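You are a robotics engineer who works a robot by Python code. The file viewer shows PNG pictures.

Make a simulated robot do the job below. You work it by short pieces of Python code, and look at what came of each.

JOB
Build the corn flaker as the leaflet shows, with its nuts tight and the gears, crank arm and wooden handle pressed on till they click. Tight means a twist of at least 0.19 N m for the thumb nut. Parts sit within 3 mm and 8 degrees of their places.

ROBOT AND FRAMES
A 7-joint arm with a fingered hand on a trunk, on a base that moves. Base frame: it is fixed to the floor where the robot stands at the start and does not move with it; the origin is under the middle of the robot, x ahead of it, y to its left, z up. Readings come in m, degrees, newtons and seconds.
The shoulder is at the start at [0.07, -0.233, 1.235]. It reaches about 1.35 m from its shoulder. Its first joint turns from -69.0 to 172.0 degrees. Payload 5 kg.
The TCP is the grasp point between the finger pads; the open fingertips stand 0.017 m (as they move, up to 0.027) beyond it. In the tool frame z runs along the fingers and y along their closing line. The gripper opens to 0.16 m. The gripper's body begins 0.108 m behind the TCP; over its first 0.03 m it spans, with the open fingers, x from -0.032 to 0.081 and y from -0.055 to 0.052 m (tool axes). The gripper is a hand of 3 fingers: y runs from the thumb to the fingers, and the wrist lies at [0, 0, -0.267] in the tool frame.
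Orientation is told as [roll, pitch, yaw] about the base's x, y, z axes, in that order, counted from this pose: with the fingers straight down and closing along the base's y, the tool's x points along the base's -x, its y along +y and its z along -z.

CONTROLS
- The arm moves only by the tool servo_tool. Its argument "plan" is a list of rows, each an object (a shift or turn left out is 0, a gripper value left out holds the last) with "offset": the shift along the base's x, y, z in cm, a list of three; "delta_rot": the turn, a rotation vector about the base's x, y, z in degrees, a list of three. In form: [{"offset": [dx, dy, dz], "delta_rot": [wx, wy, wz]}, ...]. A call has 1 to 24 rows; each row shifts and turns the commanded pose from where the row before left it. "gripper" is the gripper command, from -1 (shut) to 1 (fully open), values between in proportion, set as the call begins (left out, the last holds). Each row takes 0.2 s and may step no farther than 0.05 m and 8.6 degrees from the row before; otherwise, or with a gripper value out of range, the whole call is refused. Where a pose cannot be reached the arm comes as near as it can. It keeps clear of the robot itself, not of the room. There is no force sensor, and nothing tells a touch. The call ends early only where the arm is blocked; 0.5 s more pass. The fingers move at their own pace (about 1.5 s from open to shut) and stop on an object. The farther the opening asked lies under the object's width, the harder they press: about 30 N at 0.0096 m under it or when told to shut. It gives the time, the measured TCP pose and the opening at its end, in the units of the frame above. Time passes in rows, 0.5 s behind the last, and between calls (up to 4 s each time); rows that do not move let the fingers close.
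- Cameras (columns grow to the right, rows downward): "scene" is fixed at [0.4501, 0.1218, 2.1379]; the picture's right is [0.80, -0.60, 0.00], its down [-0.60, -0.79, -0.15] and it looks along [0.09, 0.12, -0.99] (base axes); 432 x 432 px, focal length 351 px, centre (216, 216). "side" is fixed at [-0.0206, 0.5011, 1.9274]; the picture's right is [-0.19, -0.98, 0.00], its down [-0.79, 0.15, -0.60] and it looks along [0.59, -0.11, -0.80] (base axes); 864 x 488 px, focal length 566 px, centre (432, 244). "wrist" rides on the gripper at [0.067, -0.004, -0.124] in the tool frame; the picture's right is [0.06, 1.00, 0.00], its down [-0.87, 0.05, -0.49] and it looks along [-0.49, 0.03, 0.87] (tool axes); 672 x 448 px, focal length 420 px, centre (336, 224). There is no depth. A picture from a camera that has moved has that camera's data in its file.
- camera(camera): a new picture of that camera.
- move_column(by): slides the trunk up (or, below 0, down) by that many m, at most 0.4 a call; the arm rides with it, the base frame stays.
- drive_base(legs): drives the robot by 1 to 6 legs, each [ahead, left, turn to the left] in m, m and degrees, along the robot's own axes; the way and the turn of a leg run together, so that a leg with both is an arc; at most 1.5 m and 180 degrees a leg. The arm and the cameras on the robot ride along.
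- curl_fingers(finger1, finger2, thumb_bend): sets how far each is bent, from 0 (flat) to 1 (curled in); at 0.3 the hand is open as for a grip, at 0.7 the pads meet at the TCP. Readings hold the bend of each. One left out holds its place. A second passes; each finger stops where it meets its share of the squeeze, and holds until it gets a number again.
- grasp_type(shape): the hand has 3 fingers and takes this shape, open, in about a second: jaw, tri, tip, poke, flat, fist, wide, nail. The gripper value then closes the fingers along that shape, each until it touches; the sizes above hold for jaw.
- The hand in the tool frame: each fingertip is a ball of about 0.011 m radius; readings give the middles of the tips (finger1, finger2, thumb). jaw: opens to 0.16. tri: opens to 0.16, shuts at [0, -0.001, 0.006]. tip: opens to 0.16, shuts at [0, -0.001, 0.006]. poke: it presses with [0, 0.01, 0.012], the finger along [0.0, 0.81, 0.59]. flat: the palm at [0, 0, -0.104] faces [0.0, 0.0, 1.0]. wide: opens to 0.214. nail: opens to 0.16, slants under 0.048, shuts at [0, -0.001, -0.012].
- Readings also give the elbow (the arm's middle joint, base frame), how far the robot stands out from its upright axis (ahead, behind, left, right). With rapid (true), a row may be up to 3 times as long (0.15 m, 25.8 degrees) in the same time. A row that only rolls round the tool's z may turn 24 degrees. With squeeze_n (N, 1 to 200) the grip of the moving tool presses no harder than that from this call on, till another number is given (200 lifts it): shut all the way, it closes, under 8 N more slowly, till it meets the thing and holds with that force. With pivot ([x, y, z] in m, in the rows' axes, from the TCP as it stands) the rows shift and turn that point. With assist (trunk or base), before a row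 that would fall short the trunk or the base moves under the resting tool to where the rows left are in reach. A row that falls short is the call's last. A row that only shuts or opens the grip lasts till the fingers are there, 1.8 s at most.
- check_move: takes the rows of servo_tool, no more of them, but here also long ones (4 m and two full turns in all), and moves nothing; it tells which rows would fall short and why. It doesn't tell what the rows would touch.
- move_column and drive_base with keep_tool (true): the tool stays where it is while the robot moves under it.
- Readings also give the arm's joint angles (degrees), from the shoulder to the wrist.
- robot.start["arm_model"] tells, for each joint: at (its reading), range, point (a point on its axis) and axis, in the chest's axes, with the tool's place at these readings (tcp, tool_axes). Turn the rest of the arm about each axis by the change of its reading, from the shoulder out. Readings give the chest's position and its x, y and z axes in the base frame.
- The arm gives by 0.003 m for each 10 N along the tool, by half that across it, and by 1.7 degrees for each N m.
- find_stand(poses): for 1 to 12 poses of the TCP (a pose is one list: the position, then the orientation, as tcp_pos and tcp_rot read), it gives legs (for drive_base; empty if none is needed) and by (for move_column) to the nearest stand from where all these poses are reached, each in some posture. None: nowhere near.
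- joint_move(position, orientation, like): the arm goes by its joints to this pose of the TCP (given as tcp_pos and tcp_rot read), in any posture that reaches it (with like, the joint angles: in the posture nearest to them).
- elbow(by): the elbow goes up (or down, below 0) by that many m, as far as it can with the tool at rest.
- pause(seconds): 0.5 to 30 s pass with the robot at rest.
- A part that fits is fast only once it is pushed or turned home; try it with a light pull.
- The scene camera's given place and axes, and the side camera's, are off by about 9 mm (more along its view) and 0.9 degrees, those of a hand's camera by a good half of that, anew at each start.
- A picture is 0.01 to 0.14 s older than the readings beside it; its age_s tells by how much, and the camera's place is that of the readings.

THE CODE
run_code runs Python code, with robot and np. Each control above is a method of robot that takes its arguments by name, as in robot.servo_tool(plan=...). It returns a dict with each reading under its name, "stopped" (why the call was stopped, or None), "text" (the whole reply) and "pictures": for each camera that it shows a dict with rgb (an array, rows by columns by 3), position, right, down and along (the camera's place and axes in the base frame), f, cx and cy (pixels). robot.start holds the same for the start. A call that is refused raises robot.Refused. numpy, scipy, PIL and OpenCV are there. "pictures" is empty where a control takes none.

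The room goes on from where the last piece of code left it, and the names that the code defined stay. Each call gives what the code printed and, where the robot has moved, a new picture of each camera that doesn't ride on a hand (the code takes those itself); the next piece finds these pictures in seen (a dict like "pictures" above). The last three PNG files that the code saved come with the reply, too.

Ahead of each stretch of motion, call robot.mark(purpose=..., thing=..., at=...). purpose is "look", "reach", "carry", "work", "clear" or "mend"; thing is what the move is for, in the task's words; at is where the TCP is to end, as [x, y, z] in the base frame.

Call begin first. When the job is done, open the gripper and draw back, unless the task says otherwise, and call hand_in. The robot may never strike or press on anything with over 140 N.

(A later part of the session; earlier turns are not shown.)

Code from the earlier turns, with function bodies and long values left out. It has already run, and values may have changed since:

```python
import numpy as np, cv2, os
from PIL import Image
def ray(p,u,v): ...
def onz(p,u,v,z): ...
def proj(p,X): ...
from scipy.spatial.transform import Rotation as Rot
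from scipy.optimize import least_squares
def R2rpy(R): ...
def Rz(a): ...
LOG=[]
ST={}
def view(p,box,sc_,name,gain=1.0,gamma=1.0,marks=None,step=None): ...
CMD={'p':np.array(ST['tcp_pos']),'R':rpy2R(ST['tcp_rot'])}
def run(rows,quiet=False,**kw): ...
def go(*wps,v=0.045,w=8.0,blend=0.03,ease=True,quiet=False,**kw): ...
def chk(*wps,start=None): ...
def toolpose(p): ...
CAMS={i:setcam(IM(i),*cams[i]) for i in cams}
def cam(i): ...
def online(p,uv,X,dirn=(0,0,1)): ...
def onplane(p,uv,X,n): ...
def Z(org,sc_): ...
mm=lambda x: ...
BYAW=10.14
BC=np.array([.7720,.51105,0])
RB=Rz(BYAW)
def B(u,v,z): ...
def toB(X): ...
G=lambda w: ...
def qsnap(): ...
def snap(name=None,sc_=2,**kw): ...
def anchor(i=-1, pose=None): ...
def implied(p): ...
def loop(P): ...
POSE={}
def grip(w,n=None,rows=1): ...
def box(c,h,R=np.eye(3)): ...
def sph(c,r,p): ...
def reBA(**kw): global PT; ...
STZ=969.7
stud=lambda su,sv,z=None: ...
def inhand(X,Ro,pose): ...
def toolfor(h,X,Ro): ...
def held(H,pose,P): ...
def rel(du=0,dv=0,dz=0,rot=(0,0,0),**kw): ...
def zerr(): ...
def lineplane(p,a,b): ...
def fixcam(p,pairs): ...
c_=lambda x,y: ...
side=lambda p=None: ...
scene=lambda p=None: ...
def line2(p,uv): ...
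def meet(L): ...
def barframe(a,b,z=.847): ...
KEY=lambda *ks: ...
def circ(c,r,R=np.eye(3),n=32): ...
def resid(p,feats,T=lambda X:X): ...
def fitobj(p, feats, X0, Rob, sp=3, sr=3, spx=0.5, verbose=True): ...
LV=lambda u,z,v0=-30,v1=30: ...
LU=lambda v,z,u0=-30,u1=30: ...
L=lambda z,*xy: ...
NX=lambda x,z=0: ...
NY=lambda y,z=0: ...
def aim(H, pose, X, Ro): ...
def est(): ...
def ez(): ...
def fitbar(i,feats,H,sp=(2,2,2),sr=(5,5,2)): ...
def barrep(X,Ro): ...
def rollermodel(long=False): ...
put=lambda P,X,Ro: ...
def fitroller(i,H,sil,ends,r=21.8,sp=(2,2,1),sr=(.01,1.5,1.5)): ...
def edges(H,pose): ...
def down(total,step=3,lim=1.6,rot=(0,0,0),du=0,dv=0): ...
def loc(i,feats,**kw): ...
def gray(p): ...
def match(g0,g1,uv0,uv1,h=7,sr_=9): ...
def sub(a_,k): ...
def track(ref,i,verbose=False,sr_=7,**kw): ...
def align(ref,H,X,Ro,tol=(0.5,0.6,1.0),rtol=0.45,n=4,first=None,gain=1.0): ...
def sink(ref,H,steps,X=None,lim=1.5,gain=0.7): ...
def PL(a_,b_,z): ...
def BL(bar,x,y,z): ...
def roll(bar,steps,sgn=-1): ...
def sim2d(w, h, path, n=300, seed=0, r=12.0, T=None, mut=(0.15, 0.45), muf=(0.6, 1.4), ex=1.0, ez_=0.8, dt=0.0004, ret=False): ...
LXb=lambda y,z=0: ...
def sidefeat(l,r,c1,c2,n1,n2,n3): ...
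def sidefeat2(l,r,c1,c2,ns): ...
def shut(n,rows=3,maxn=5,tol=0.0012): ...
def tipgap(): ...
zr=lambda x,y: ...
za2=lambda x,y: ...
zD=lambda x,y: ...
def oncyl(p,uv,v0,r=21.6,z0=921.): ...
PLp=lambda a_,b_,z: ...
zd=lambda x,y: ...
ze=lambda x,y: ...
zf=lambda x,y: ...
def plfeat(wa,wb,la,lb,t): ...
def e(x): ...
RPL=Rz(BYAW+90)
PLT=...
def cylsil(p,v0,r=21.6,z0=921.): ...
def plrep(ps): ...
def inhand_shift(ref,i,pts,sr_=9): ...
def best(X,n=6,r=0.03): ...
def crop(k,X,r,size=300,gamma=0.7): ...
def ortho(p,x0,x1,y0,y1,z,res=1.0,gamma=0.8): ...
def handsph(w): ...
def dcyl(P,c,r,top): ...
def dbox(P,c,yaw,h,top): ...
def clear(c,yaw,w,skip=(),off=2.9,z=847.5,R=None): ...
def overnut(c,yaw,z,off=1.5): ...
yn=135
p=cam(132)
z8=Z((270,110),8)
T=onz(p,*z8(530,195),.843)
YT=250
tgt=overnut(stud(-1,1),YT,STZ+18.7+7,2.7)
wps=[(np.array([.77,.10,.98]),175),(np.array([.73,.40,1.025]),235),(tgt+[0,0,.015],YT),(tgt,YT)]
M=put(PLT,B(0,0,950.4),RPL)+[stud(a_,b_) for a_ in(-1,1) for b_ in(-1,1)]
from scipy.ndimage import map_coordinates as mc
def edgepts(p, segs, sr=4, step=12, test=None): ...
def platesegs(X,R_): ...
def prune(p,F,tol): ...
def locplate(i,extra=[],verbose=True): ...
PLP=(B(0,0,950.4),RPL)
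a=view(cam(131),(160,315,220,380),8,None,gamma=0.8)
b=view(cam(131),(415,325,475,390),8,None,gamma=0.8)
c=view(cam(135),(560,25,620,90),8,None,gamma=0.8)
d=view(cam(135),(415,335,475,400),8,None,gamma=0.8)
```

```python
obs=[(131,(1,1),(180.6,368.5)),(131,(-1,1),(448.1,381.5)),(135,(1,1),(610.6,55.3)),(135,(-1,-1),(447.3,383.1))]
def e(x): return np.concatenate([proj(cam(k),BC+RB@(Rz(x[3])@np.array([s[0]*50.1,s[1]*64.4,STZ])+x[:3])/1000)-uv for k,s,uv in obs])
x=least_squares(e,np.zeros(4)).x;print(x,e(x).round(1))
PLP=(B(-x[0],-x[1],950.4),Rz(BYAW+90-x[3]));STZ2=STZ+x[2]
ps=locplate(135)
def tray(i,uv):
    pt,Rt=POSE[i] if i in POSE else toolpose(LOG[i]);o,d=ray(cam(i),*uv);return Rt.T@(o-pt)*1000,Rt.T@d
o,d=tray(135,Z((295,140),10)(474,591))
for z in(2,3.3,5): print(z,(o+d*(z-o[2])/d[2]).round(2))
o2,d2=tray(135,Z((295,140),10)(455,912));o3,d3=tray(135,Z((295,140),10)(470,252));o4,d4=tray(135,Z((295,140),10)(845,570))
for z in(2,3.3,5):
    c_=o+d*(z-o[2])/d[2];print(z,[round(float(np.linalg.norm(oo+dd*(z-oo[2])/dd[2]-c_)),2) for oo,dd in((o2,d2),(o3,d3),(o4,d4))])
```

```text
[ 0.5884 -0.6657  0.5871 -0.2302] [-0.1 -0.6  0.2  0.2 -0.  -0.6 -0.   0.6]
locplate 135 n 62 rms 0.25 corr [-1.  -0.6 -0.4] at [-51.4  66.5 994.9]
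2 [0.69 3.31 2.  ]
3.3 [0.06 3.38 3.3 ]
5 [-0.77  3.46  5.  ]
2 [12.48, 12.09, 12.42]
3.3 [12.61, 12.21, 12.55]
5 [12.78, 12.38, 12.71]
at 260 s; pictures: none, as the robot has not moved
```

```python
HN=np.array([0,3.4,3.4])/1000
def nutoff(ps,S_):
    X=ps[0]+ps[1]@(HN+[0,0,.012]);d=(S_-X)@RB*1000;d[2]=0
    zt=ps[1][:,2];w=np.degrees(np.cross(zt,[0,0,-1.]))@RB
    return d,w
def look():
    i=qsnap()['i'];return i,locplate(i,verbose=False)
def centre(ps,S_,dz=0,n=2,tol=0.45):
    for k in range(n+1):
        d,w=nutoff(ps,S_);print('  off',d.round(2),w.round(2),'z',round(ps[0][2]*1000,1))
        if np.hypot(*d[:2])<tol or k==n: break
        rel(d[0]*0.9,d[1]*0.9,dz if k==0 else 0,rot=w*(np.abs(w)>0.35),quiet=True,v=0.006,ease=False);i,ps=look()
    return ps
S_=stud(-1,1);anchor(pose=ps)
ps=centre(ps,S_,dz=-3.5)
z0=ps[0][2];tot=0
for st in(4,3,3):
    d,w=nutoff(ps,S_);rel(d[0]*0.5,d[1]*0.5,-st,quiet=True,v=0.004,ease=False);tot+=st;i,ps=look()
    lag=(ps[0][2]-z0)*1000+tot;print('z',round(ps[0][2]*1000,1),'lag',round(lag,1),nutoff(ps,S_)[0].round(2),inhand_shift(135,i,[(342,199)]))
    if lag>1.3: break
view(cam(i),(0,0,672,448),2,'w.png',gamma=0.8);view(cam(i),(295,140,395,240),10,'b.png',gamma=0.7);
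```

```text
off [-1.58 -0.46  0.  ] [-0.11 -0.31  0.  ] z 994.9
  off [-0.19 -0.19  0.  ] [-0.26 -0.17  0.  ] z 992.2
z 988.1 lag -0.1 [-0.65  1.07  0.  ] [[-0.1, -1.1]]
z 985.2 lag -0.0 [0.24 0.85 0.  ] [[-0.3, -1.1]]
z 981.8 lag -0.5 [-0.    0.96  0.  ] [[-3.9, -3.8]]
at 263 s; pictures: scene, side, w.png, b.png
```

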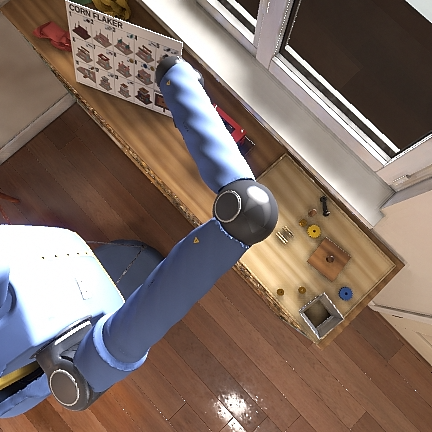

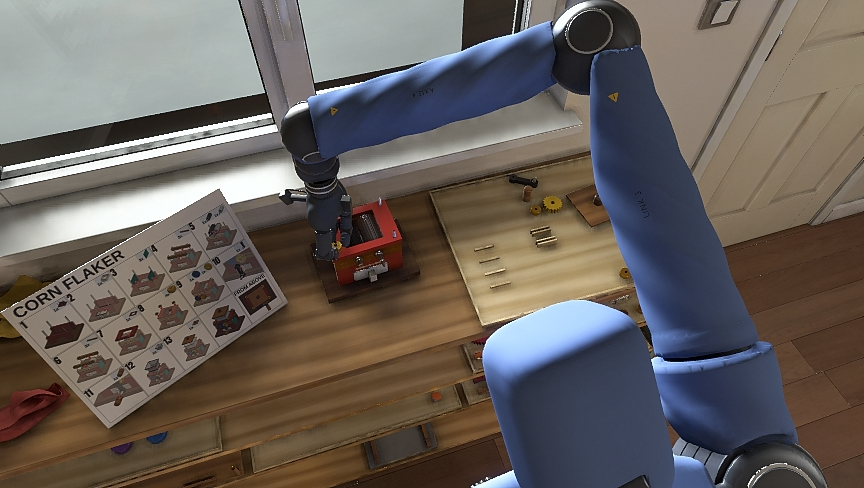

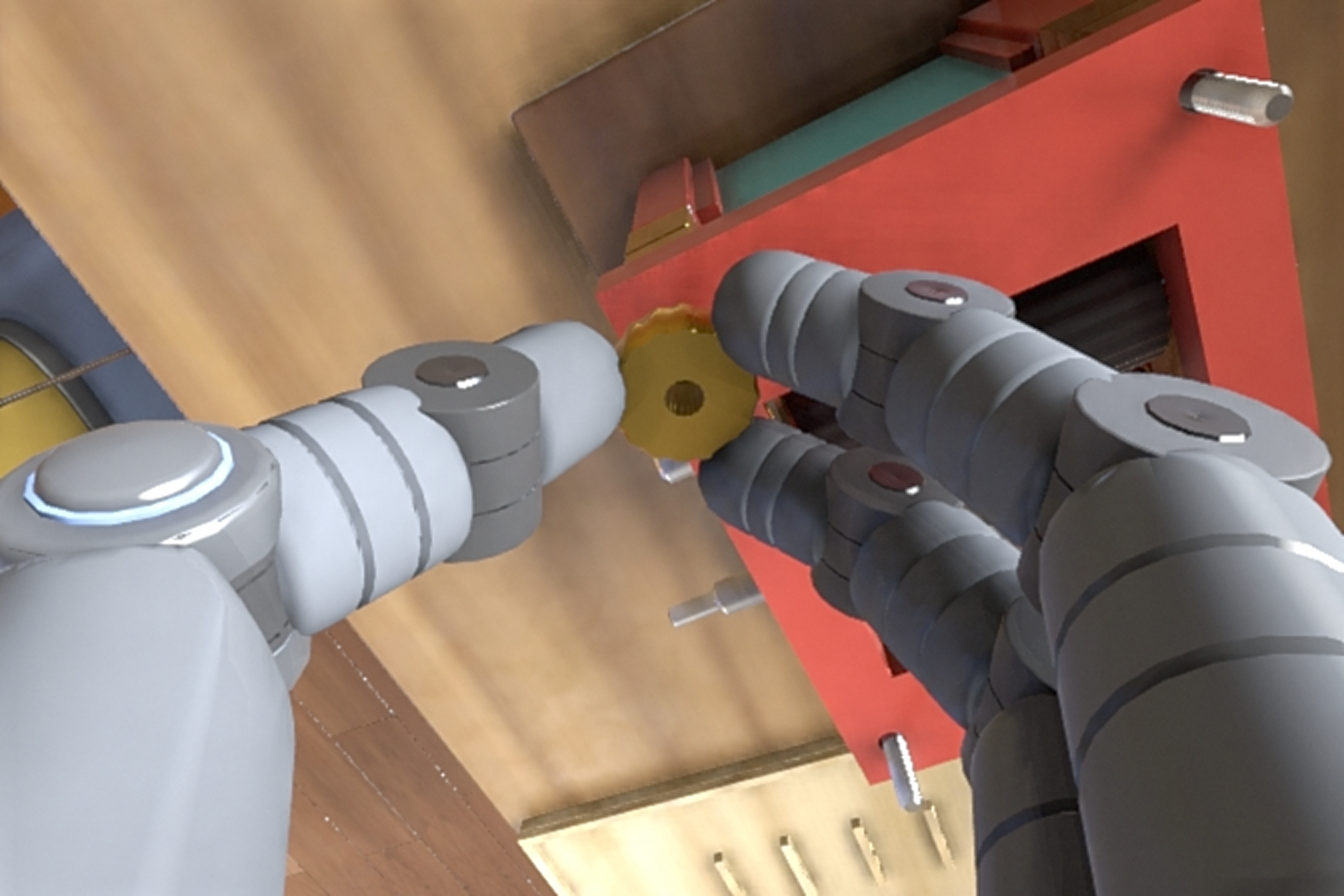

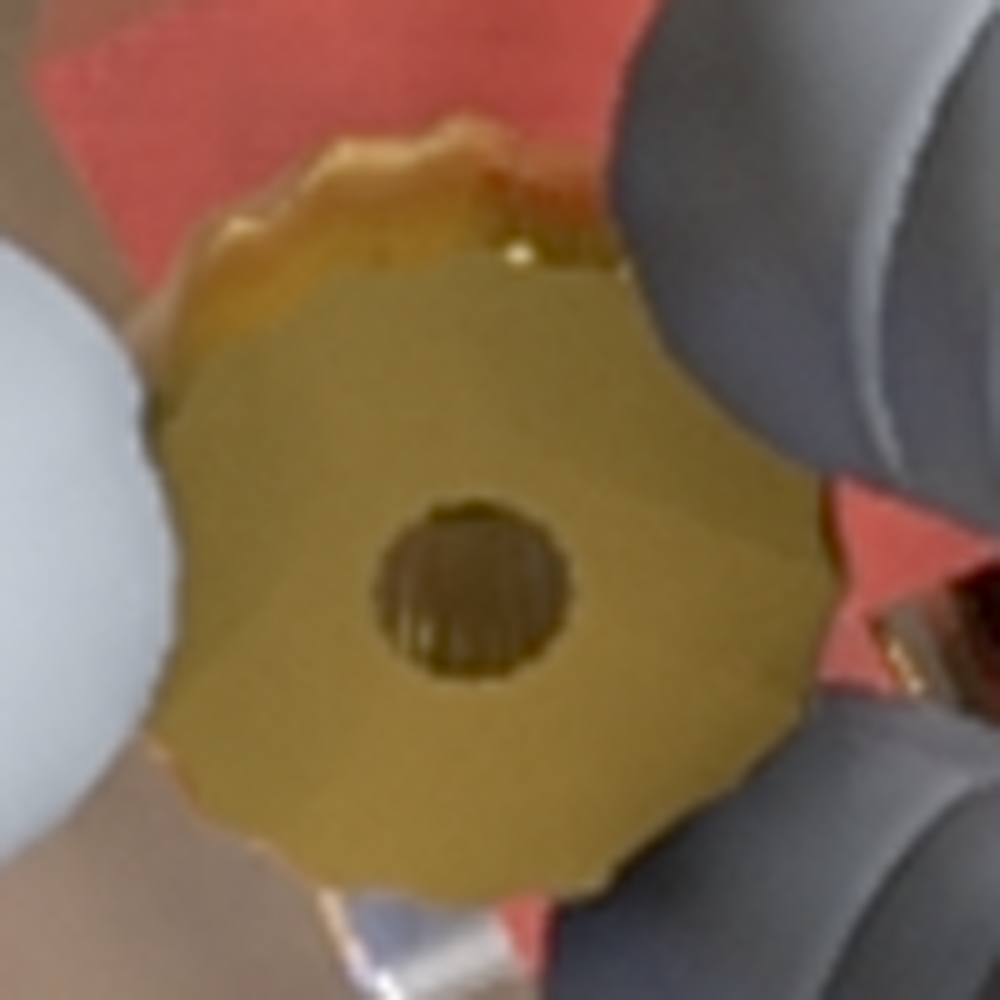

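```python
for st in(3,3,3,3):
    d,w=nutoff(ps,S_);rel(d[0]*0.4,d[1]*0.4,-st,quiet=True,v=0.004,ease=False);tot+=st;i,ps=look()
    lag=(ps[0][2]-z0)*1000+tot;print('z',round(ps[0][2]*1000,1),'lag',round(lag,1),nutoff(ps,S_)[0].round(2),inhand_shift(135,i,[(330,165)]))
    if lag>1.0: break
view(cam(i),(0,0,672,448),2,'w.png',gamma=0.8);view(cam(i),(295,140,395,240),10,'b.png',gamma=0.7);
```

```text
z 978.9 lag -0.3 [0.32 0.68 0.  ] [[0.2, 0.0]]
z 976.0 lag -0.2 [0.34 0.42 0.  ] [[0.9, -0.0]]
z 973.3 lag 0.1 [0.03 0.23 0.  ] [[0.1, 0.1]]
z 971.9 lag 1.7 [-0.39  0.38  0.  ] [[0.1, 0.9]]
at 265 s; pictures: scene, side, w.png, b.png
```

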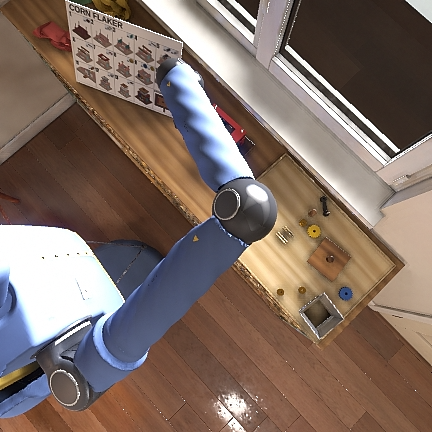

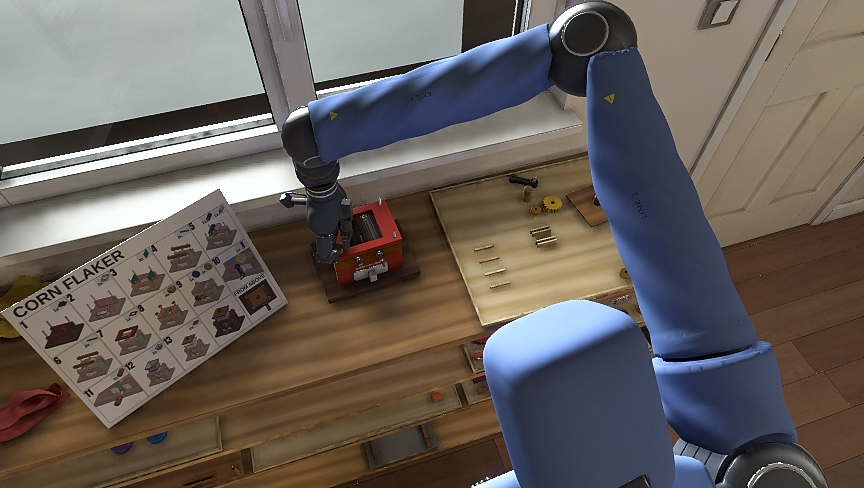

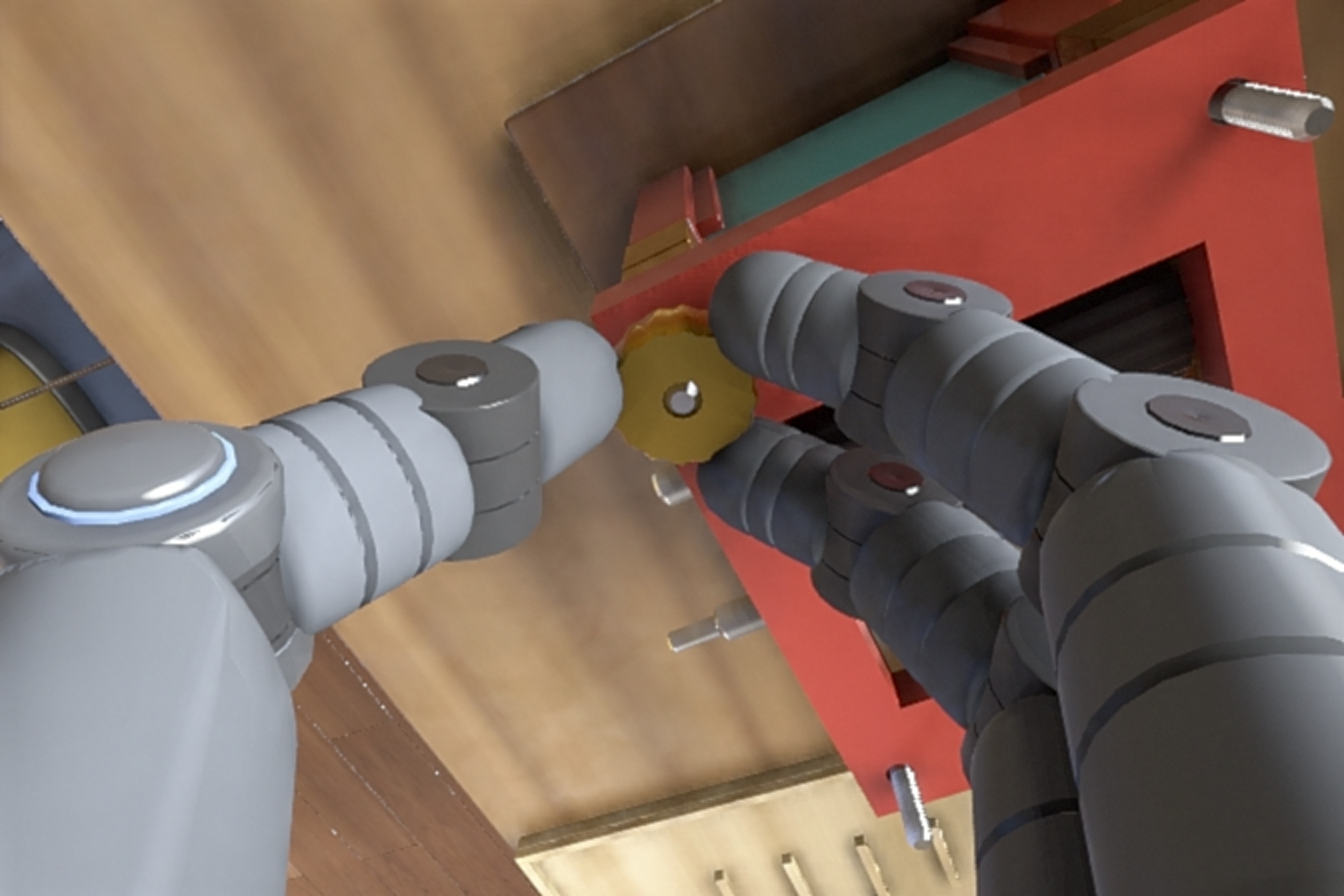

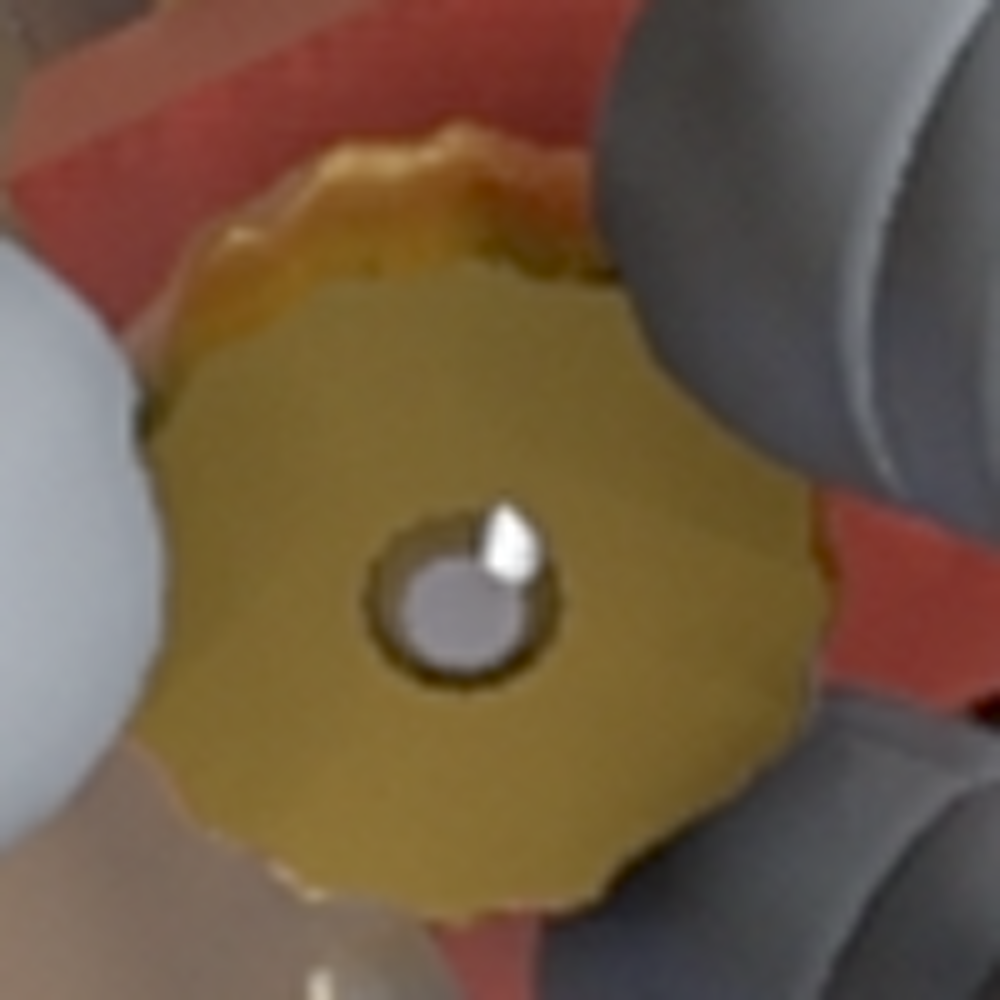

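```python
def turn(deg,dz=0,step=20,ecc=(0,3.2),**kw):
    n=int(np.ceil(abs(deg)/step));wt=np.ones(n+1);wt[0]=wt[-1]=0.5;wt/=wt.sum()
    p_,R_=CMD['p'].copy(),CMD['R'].copy();e_=np.array([ecc[0],ecc[1],0])/1000;c=p_+R_@e_;rows=[]
    for w_ in wt:
        R_=Rz(deg*w_)@R_;c=c+[0,0,dz*w_/1000];q=c-R_@e_
        rows.append({'offset':((q-p_)*100).tolist(),'delta_rot':[0,0,float(deg*w_)]});p_=q
    return run(rows,rapid=True,**kw)
def nutview(i,name='b.png',prev=None):
    a=[view(cam(k),(295,140,395,240),7,None,gamma=0.7) for k in([prev,i] if prev else [i])];Image.fromarray(np.hstack(a)).save(name)
i0=i
robot.mark(purpose='work',thing='thumb nut 1',at=CMD['p'].tolist())
turn(-160,dz=-0.3)
i,ps=look();print(toB(ps[0]),R2rpy(ps[1]),nutoff(ps,S_)[0].round(2))
view(cam(i),(0,0,672,448),2,'w.png',gamma=0.8);nutview(i,prev=i0)
```

```text
t 266.9 tcp [0.7136 0.5664 0.9713] [0.0, 0.0, 90.1] err mm [-0.7 -1.1  2.2] deg [-0.06  0.33 -0.23] w 0.0139 q [112.9, -0.9, -108.7, 90.2, -70.9, 22.6, 1.2]
[-47.7  64.6 971.5] [ 0.0166  0.0888 90.3161] [ 0.93 -0.76  0.  ]
at 267 s; pictures: scene, side, w.png, b.png
```

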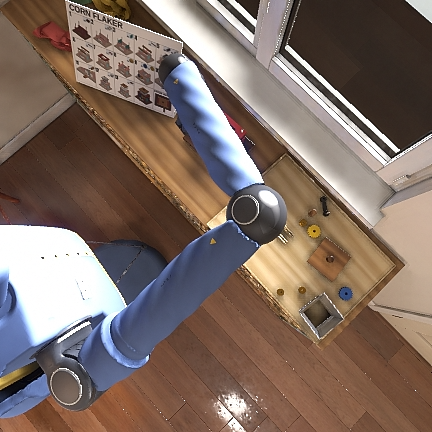

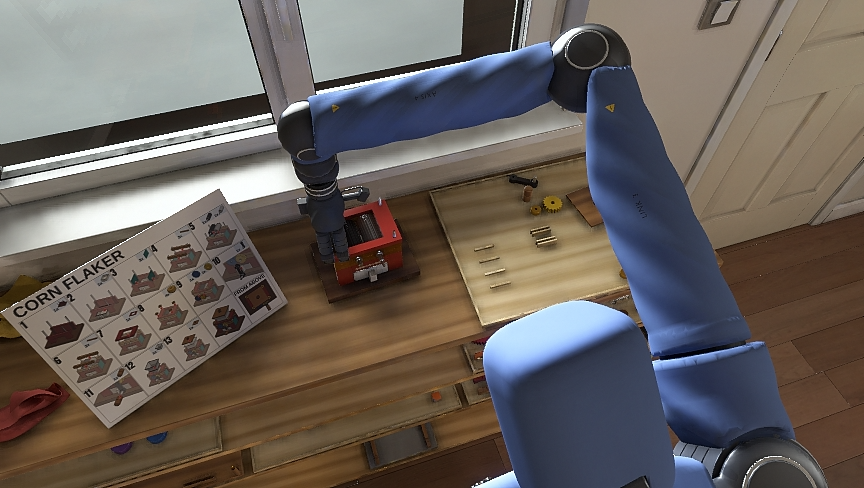

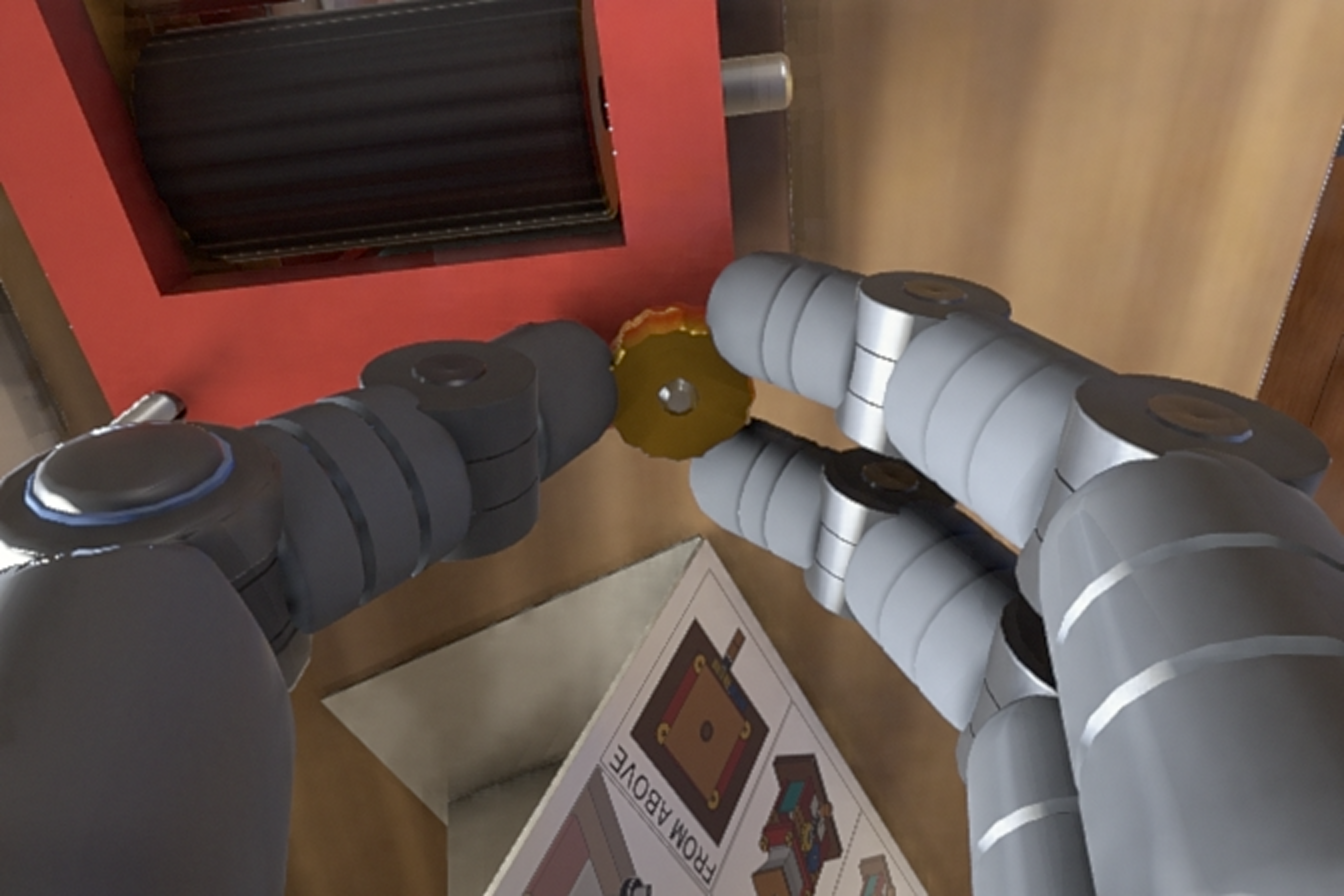

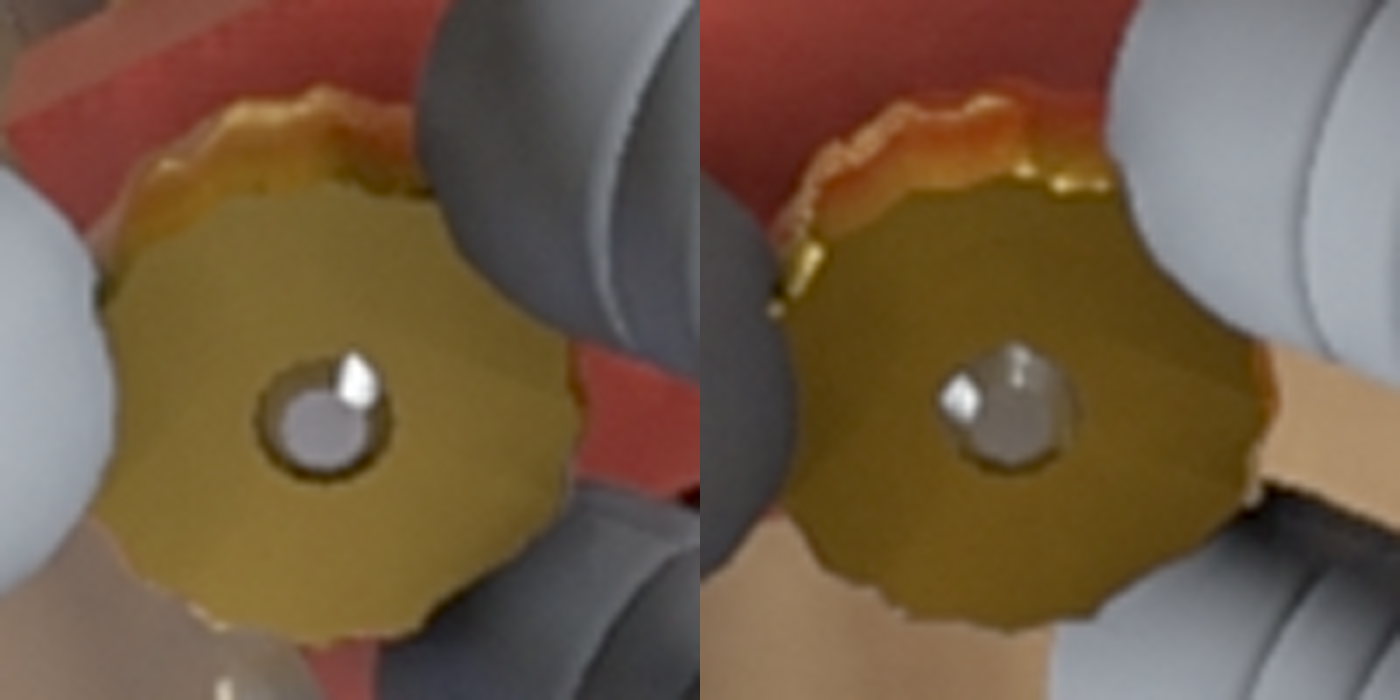

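```python
def zero(n): return [{'offset':[0,0,0]}]*n
def turnrows(deg,dz=0,step=24,ecc=(0,3.2),shift=(0,0,0)):
    n=int(np.ceil(abs(deg)/step));wt=np.ones(n+1);wt[0]=wt[-1]=0.5;wt/=wt.sum()
    p_,R_=CMD['p'].copy(),CMD['R'].copy();e_=np.array([ecc[0],ecc[1],0])/1000;c=p_+R_@e_;rows=[]
    for k,w_ in enumerate(wt):
        R_=Rz(deg*w_)@R_;c=c+[0,0,dz*w_/1000]+(RB@np.array(shift,float)/2000 if k<2 else 0);q=c-R_@e_
        rows.append({'offset':((q-p_)*100).tolist(),'delta_rot':[0,0,float(deg*w_)]});p_=q
    return rows
def J7(): return ST['joint angles'][6]
def back(z=971.0,to=-163):
    run(zero(1)+turnrows(J7()-to,shift=(0,0,z-CMD['p'][2]*1000)),rapid=True,gripper=G(0.028),squeeze_n=200,quiet=True)
def fwd(n=15,to=163,dz=-0.5,deg=None,step=24):
    run(zero(3)+turnrows(-(deg or (to-J7())),dz=dz,step=step),rapid=True,gripper=-1,squeeze_n=n)
i0=i
run(turnrows(-160,dz=0.3),rapid=True)
i1,ps=look();print(toB(ps[0]),R2rpy(ps[1]),nutoff(ps,S_)[0].round(2))
back();i2,ps=look();print(toB(ps[0]),R2rpy(ps[1]),nutoff(ps,S_)[0].round(2),J7())
Image.fromarray(np.hstack([view(cam(k),(290,140,400,240),5,None,gamma=0.7) for k in(i0,i1,i2)])).save('b.png')
view(cam(i2),(0,0,672,448),2,'w.png',gamma=0.8);
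```

```text
t 269.1 tcp [0.7085 0.5633 0.9703] [0.0, -0.1, -70.2] err mm [ 0.4 -3.1  0.9] deg [ 0.08 -0.32 -0.53] w 0.0147 q [108.2, 0.5, -102.4, 90.0, -77.8, 18.0, 159.7]
[-52.8  63.6 970.3] [ -0.035   -0.0835 -69.7967] [-0.66  0.26  0.  ]
[-52.3  66.5 970.5] [  -0.3477    0.028  -106.9413] [-0.71 -0.57  0.  ] -138.3
at 274 s; pictures: scene, side, b.png, w.png
```

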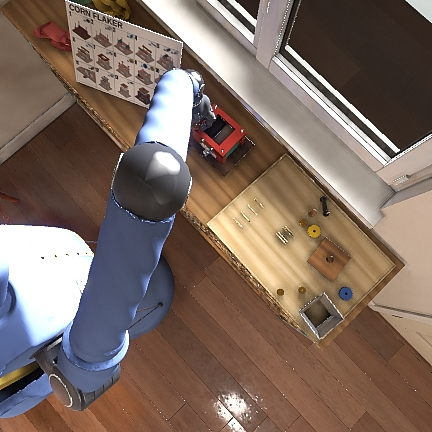

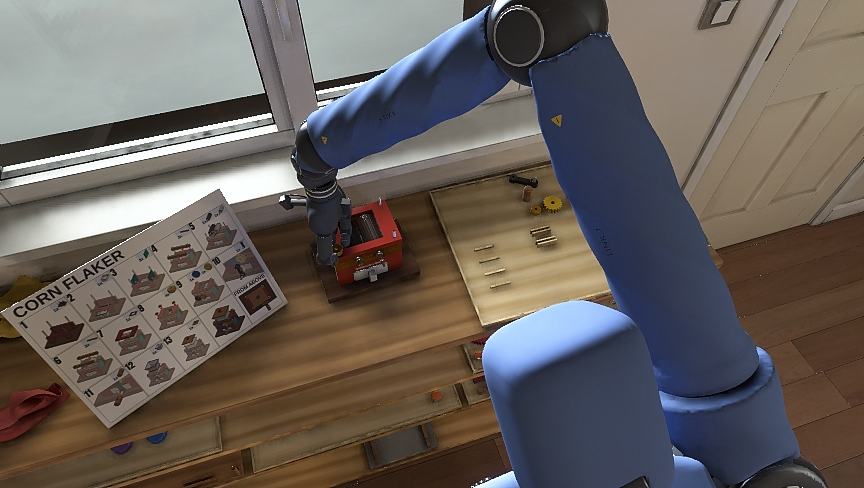

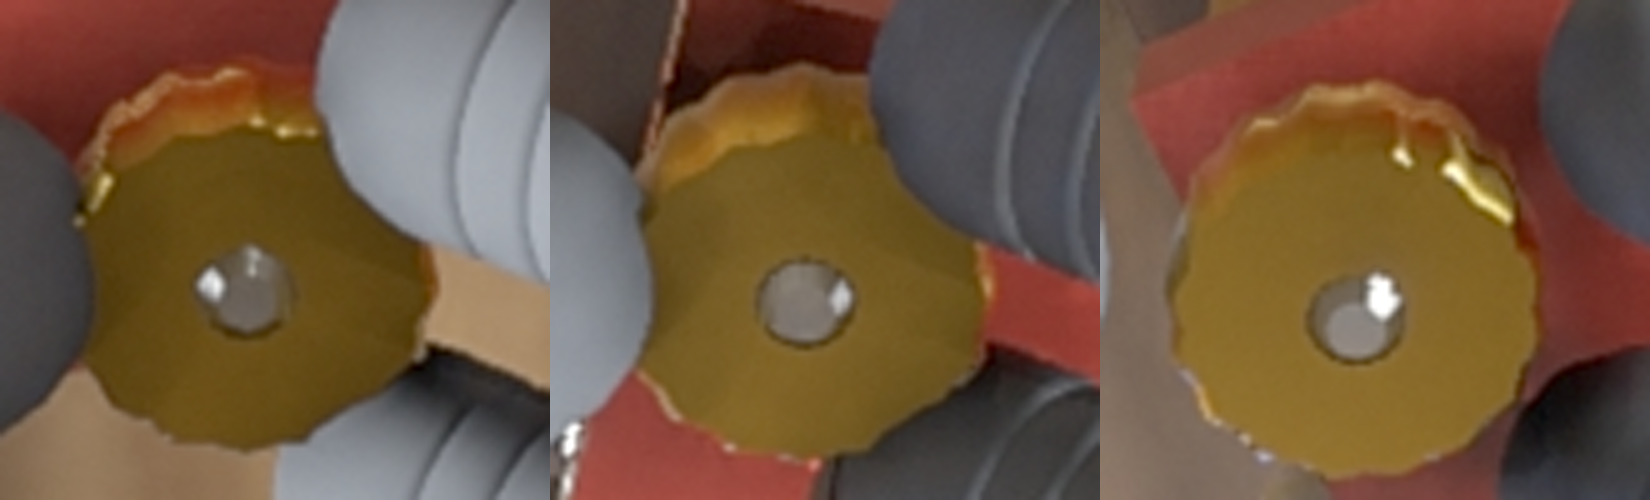

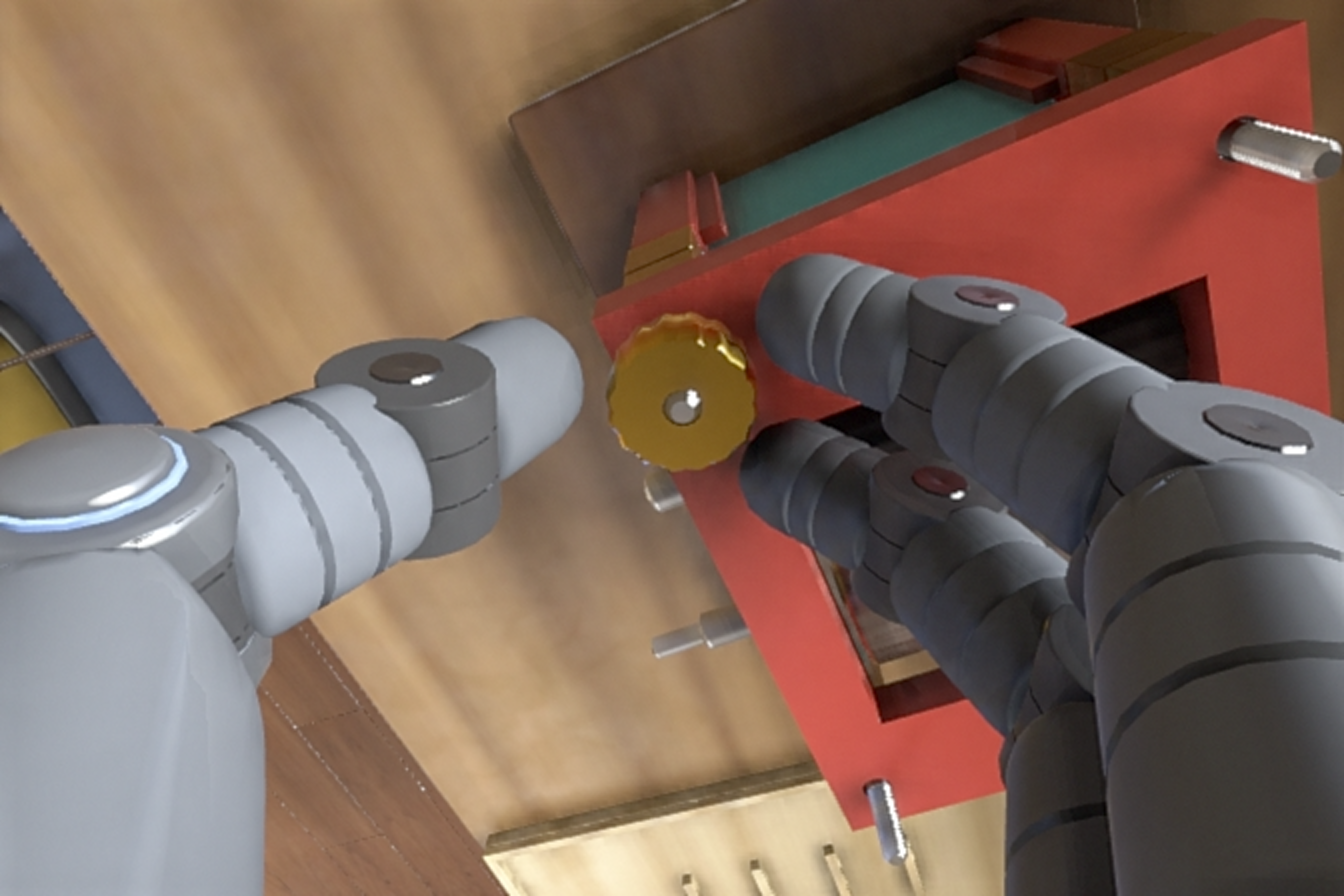

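```python
print(i0,i1,i2,len(LOG))
Image.fromarray(np.hstack([view(cam(k),(325,184,357,216),13,None,gamma=0.8) for k in(i0-1,i0,i1,i2)])).save('b.png')
S=side(seen['side']);view(S,(315,215,365,265),18,'a.png',gamma=0.7,marks=[circ(stud(-1,1,z),.0126) for z in(950.4,969)]);
```

```text
144 145 146 147
at 274 s; pictures: b.png, a.png
```

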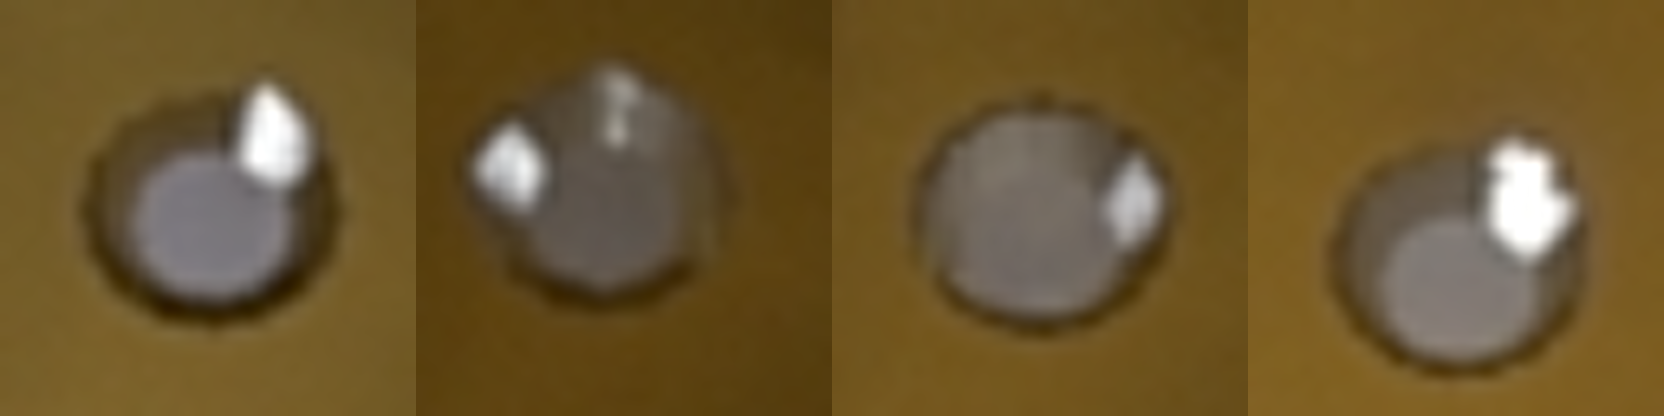

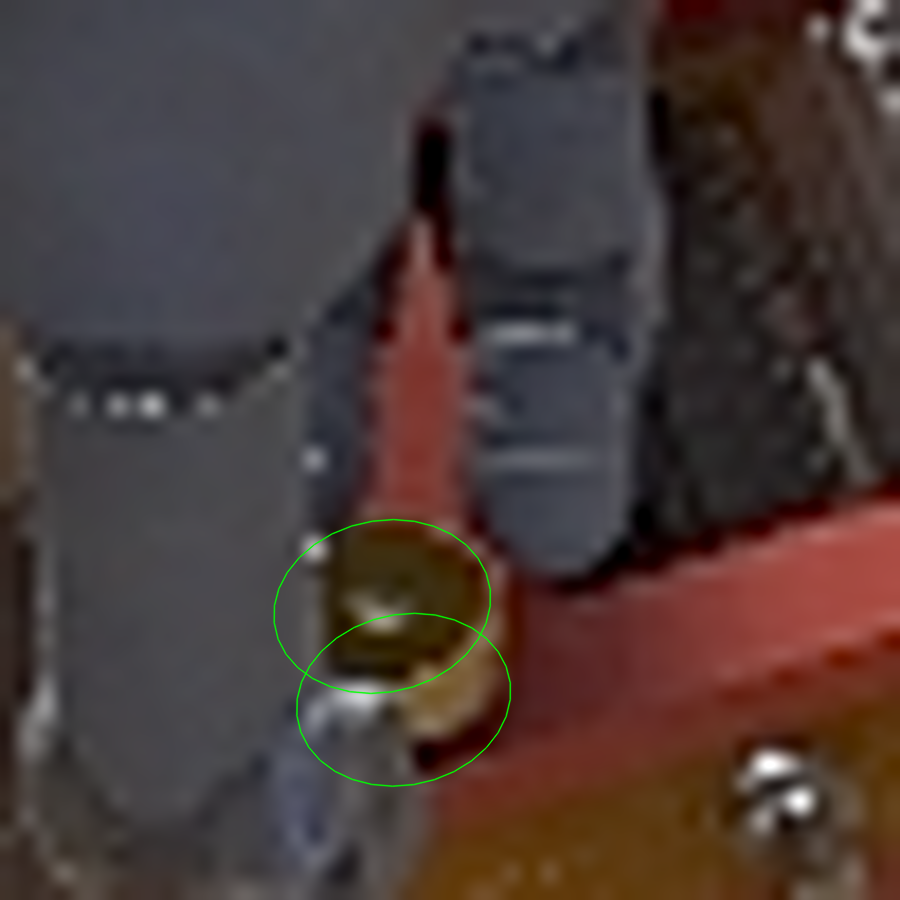

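```python
def yawc():
    y=R2rpy(CMD['R'])[2];return y
STK={'yaw':253.0}
def lagz(i):
    pt,Rt=POSE[i];return round(float(Rot.from_matrix(Rt@CMD['R'].T).as_rotvec(degrees=True)[2]),2),round(float(pt[2]-CMD['p'][2])*1000,1)
def fwd(deg=325,n=15,dz=-0.5,step=24,close=3):
    kw=dict(gripper=-1,squeeze_n=n)
    run(zero(close)+turnrows(-deg,dz=dz,step=step),rapid=True,quiet=True,**kw);STK['yaw']-=deg
    i,ps=look();print('fwd to',round(STK['yaw']),'J7',J7(),'lag',lagz(i),'off',nutoff(ps,S_)[0].round(1),'w',ST['grip_width'],'t',ST['clock']);return i
def back(z=971.0,to=253,shift=(0,0)):
    run(zero(1)+turnrows(to-STK['yaw'],shift=(shift[0],shift[1],z-CMD['p'][2]*1000)),rapid=True,gripper=G(0.028),squeeze_n=200,quiet=True);STK['yaw']=to
    i,ps=look();print('back J7',J7(),'off',nutoff(ps,S_)[0].round(1),'z',round(ps[0][2]*1000,1),'elbow',ST['elbow']);return i
def strip(ks,name='b.png'): Image.fromarray(np.hstack([view(cam(k),(295,145,390,240),4,None,gamma=0.7) for k in ks])).save(name)
a1=fwd();b1=back();a2=fwd();b2=back()
strip([a1,b1,a2,b2])
Image.fromarray(np.hstack([view(cam(k),(325,184,357,216),13,None,gamma=0.8) for k in(146,b1,b2)])).save('a.png')
```

```text
fwd to -72 J7 162.4 lag (-0.2, -0.2) off [ 0.3 -0.   0. ] w 0.0126 t 278.4
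back J7 -139.1 off [ 0.3 -0.1  0. ] z 971.4 elbow [0.464, 0.2854, 1.5976]
fwd to -72 J7 162.7 lag (-0.09, -0.1) off [ 0.2 -0.1  0. ] w 0.0162 t 288.0
back J7 -139.3 off [-0.5 -0.7  0. ] z 972.1 elbow [0.4683, 0.2803, 1.598]
at 293 s; pictures: scene, side, b.png, a.png
```

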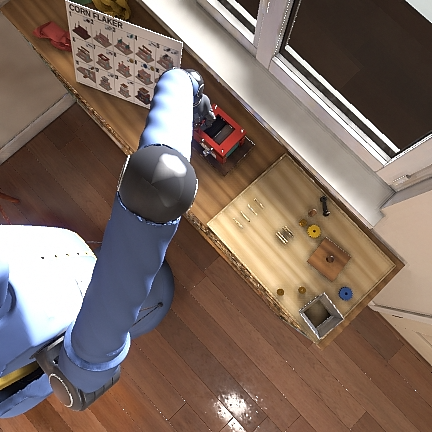

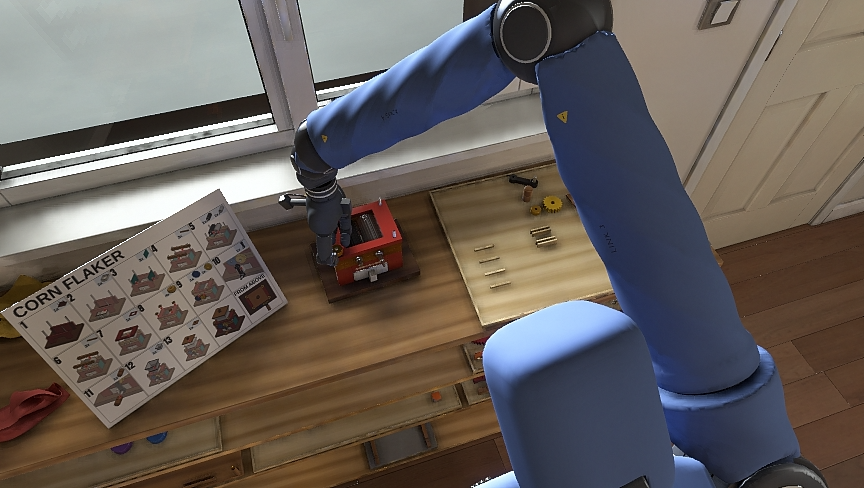

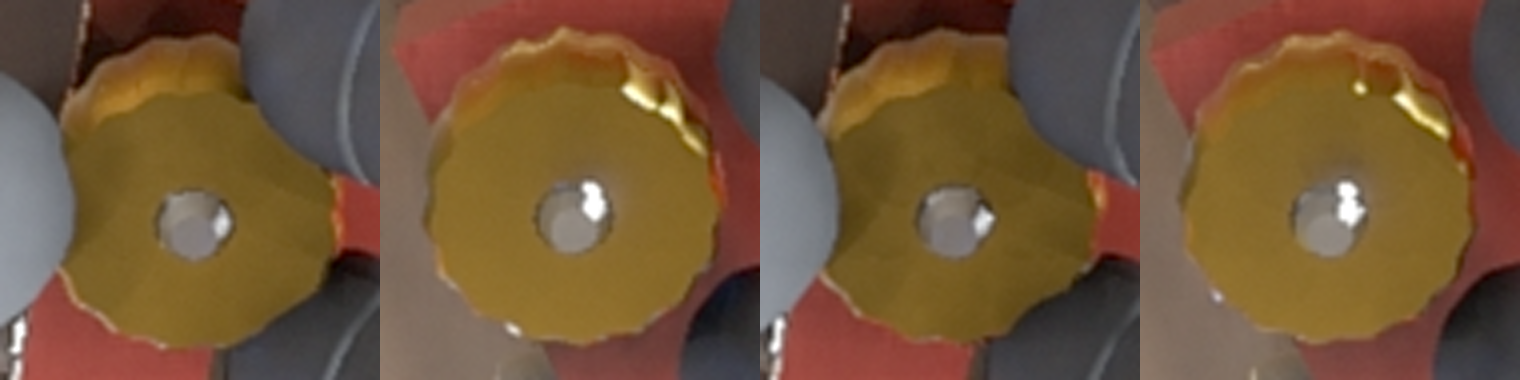

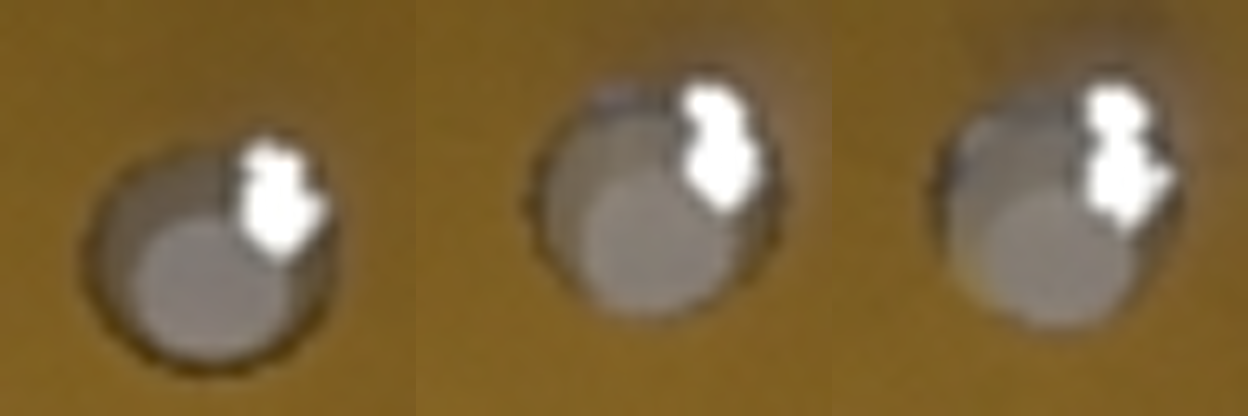

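```python
def knurl(i,ztop=None,ret=False):
    p=cam(i);pt,Rt=POSE[i] if i in POSE else toolpose(LOG[i]);img=p['rgb'].astype(np.float32)
    zt=4.5 if ztop is None else (pt[2]*1000-ztop)
    def outline(c):
        th=np.radians(np.arange(100,261,2.));rs=np.arange(9.5,15.5,0.1);out=[]
        for t in th:
            P=np.stack([c[0]+rs*np.cos(t),c[1]+rs*np.sin(t),np.full_like(rs,zt)],1)/1000
            uv=proj(p,pt+P@Rt.T);col=np.stack([mc(img[...,k],[uv[:,1]-.5,uv[:,0]-.5],order=1) for k in range(3)],1)
            ch=col/(col.sum(1,keepdims=True)+10);f=np.c_[ch*3,np.log(col.sum(1)+10)*0.35]
            dd=np.linalg.norm(f-f[:8].mean(0),axis=1);top=dd[-15:].mean()
            if top<0.12: continue
            k=np.argmax(dd>0.5*top)
            if k>0: out.append((t,rs[k-1]+0.1*(0.5*top-dd[k-1])/(dd[k]-dd[k-1])))
        return np.array(out)
    c=np.array([0,3.2]);o=outline(c);t,r=o.T;w=np.ones(len(t))
    A=np.c_[np.ones(len(t)),np.cos(t),np.sin(t),np.cos(16*t),np.sin(16*t)]
    for it in range(6):
        x=np.linalg.lstsq(np.r_[A*w[:,None],[[1,0,0,0,0]]],np.r_[r*w,12.4],rcond=None)[0];e=r-A@x;w=1/(1+(e/0.2)**2)
    ph=np.degrees(np.arctan2(x[4],x[3]))/16
    return round(float(ph),1),round(float(np.hypot(x[3],x[4])),2),x[1:3].round(1).tolist(),int((np.abs(e)<0.25).sum())
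for k in(134,135,139,143,144,145,146,a1,b1,a2,b2): print(k,knurl(k))
```

```text
134 (-2.8, 0.25, [-0.4, -0.0], 52)
135 (-2.8, 0.26, [-0.3, -0.1], 58)
139 (-2.0, 0.23, [-0.3, -0.0], 54)
143 (0.2, 0.2, [-0.9, 0.0], 48)
144 (-0.9, 0.19, [-0.0, -1.0], 53)
145 (-8.9, 0.13, [-1.1, -0.0], 50)
146 (1.0, 0.02, [-1.7, 0.0], 64)
147 (-0.7, 0.24, [-1.0, 0.8], 58)
148 (-10.0, 0.22, [-0.2, 0.6], 61)
149 (-11.0, 0.22, [-0.5, 0.8], 46)
150 (1.3, 0.13, [-0.1, 0.3], 63)
at 293 s; pictures: none, as the robot has not moved
```

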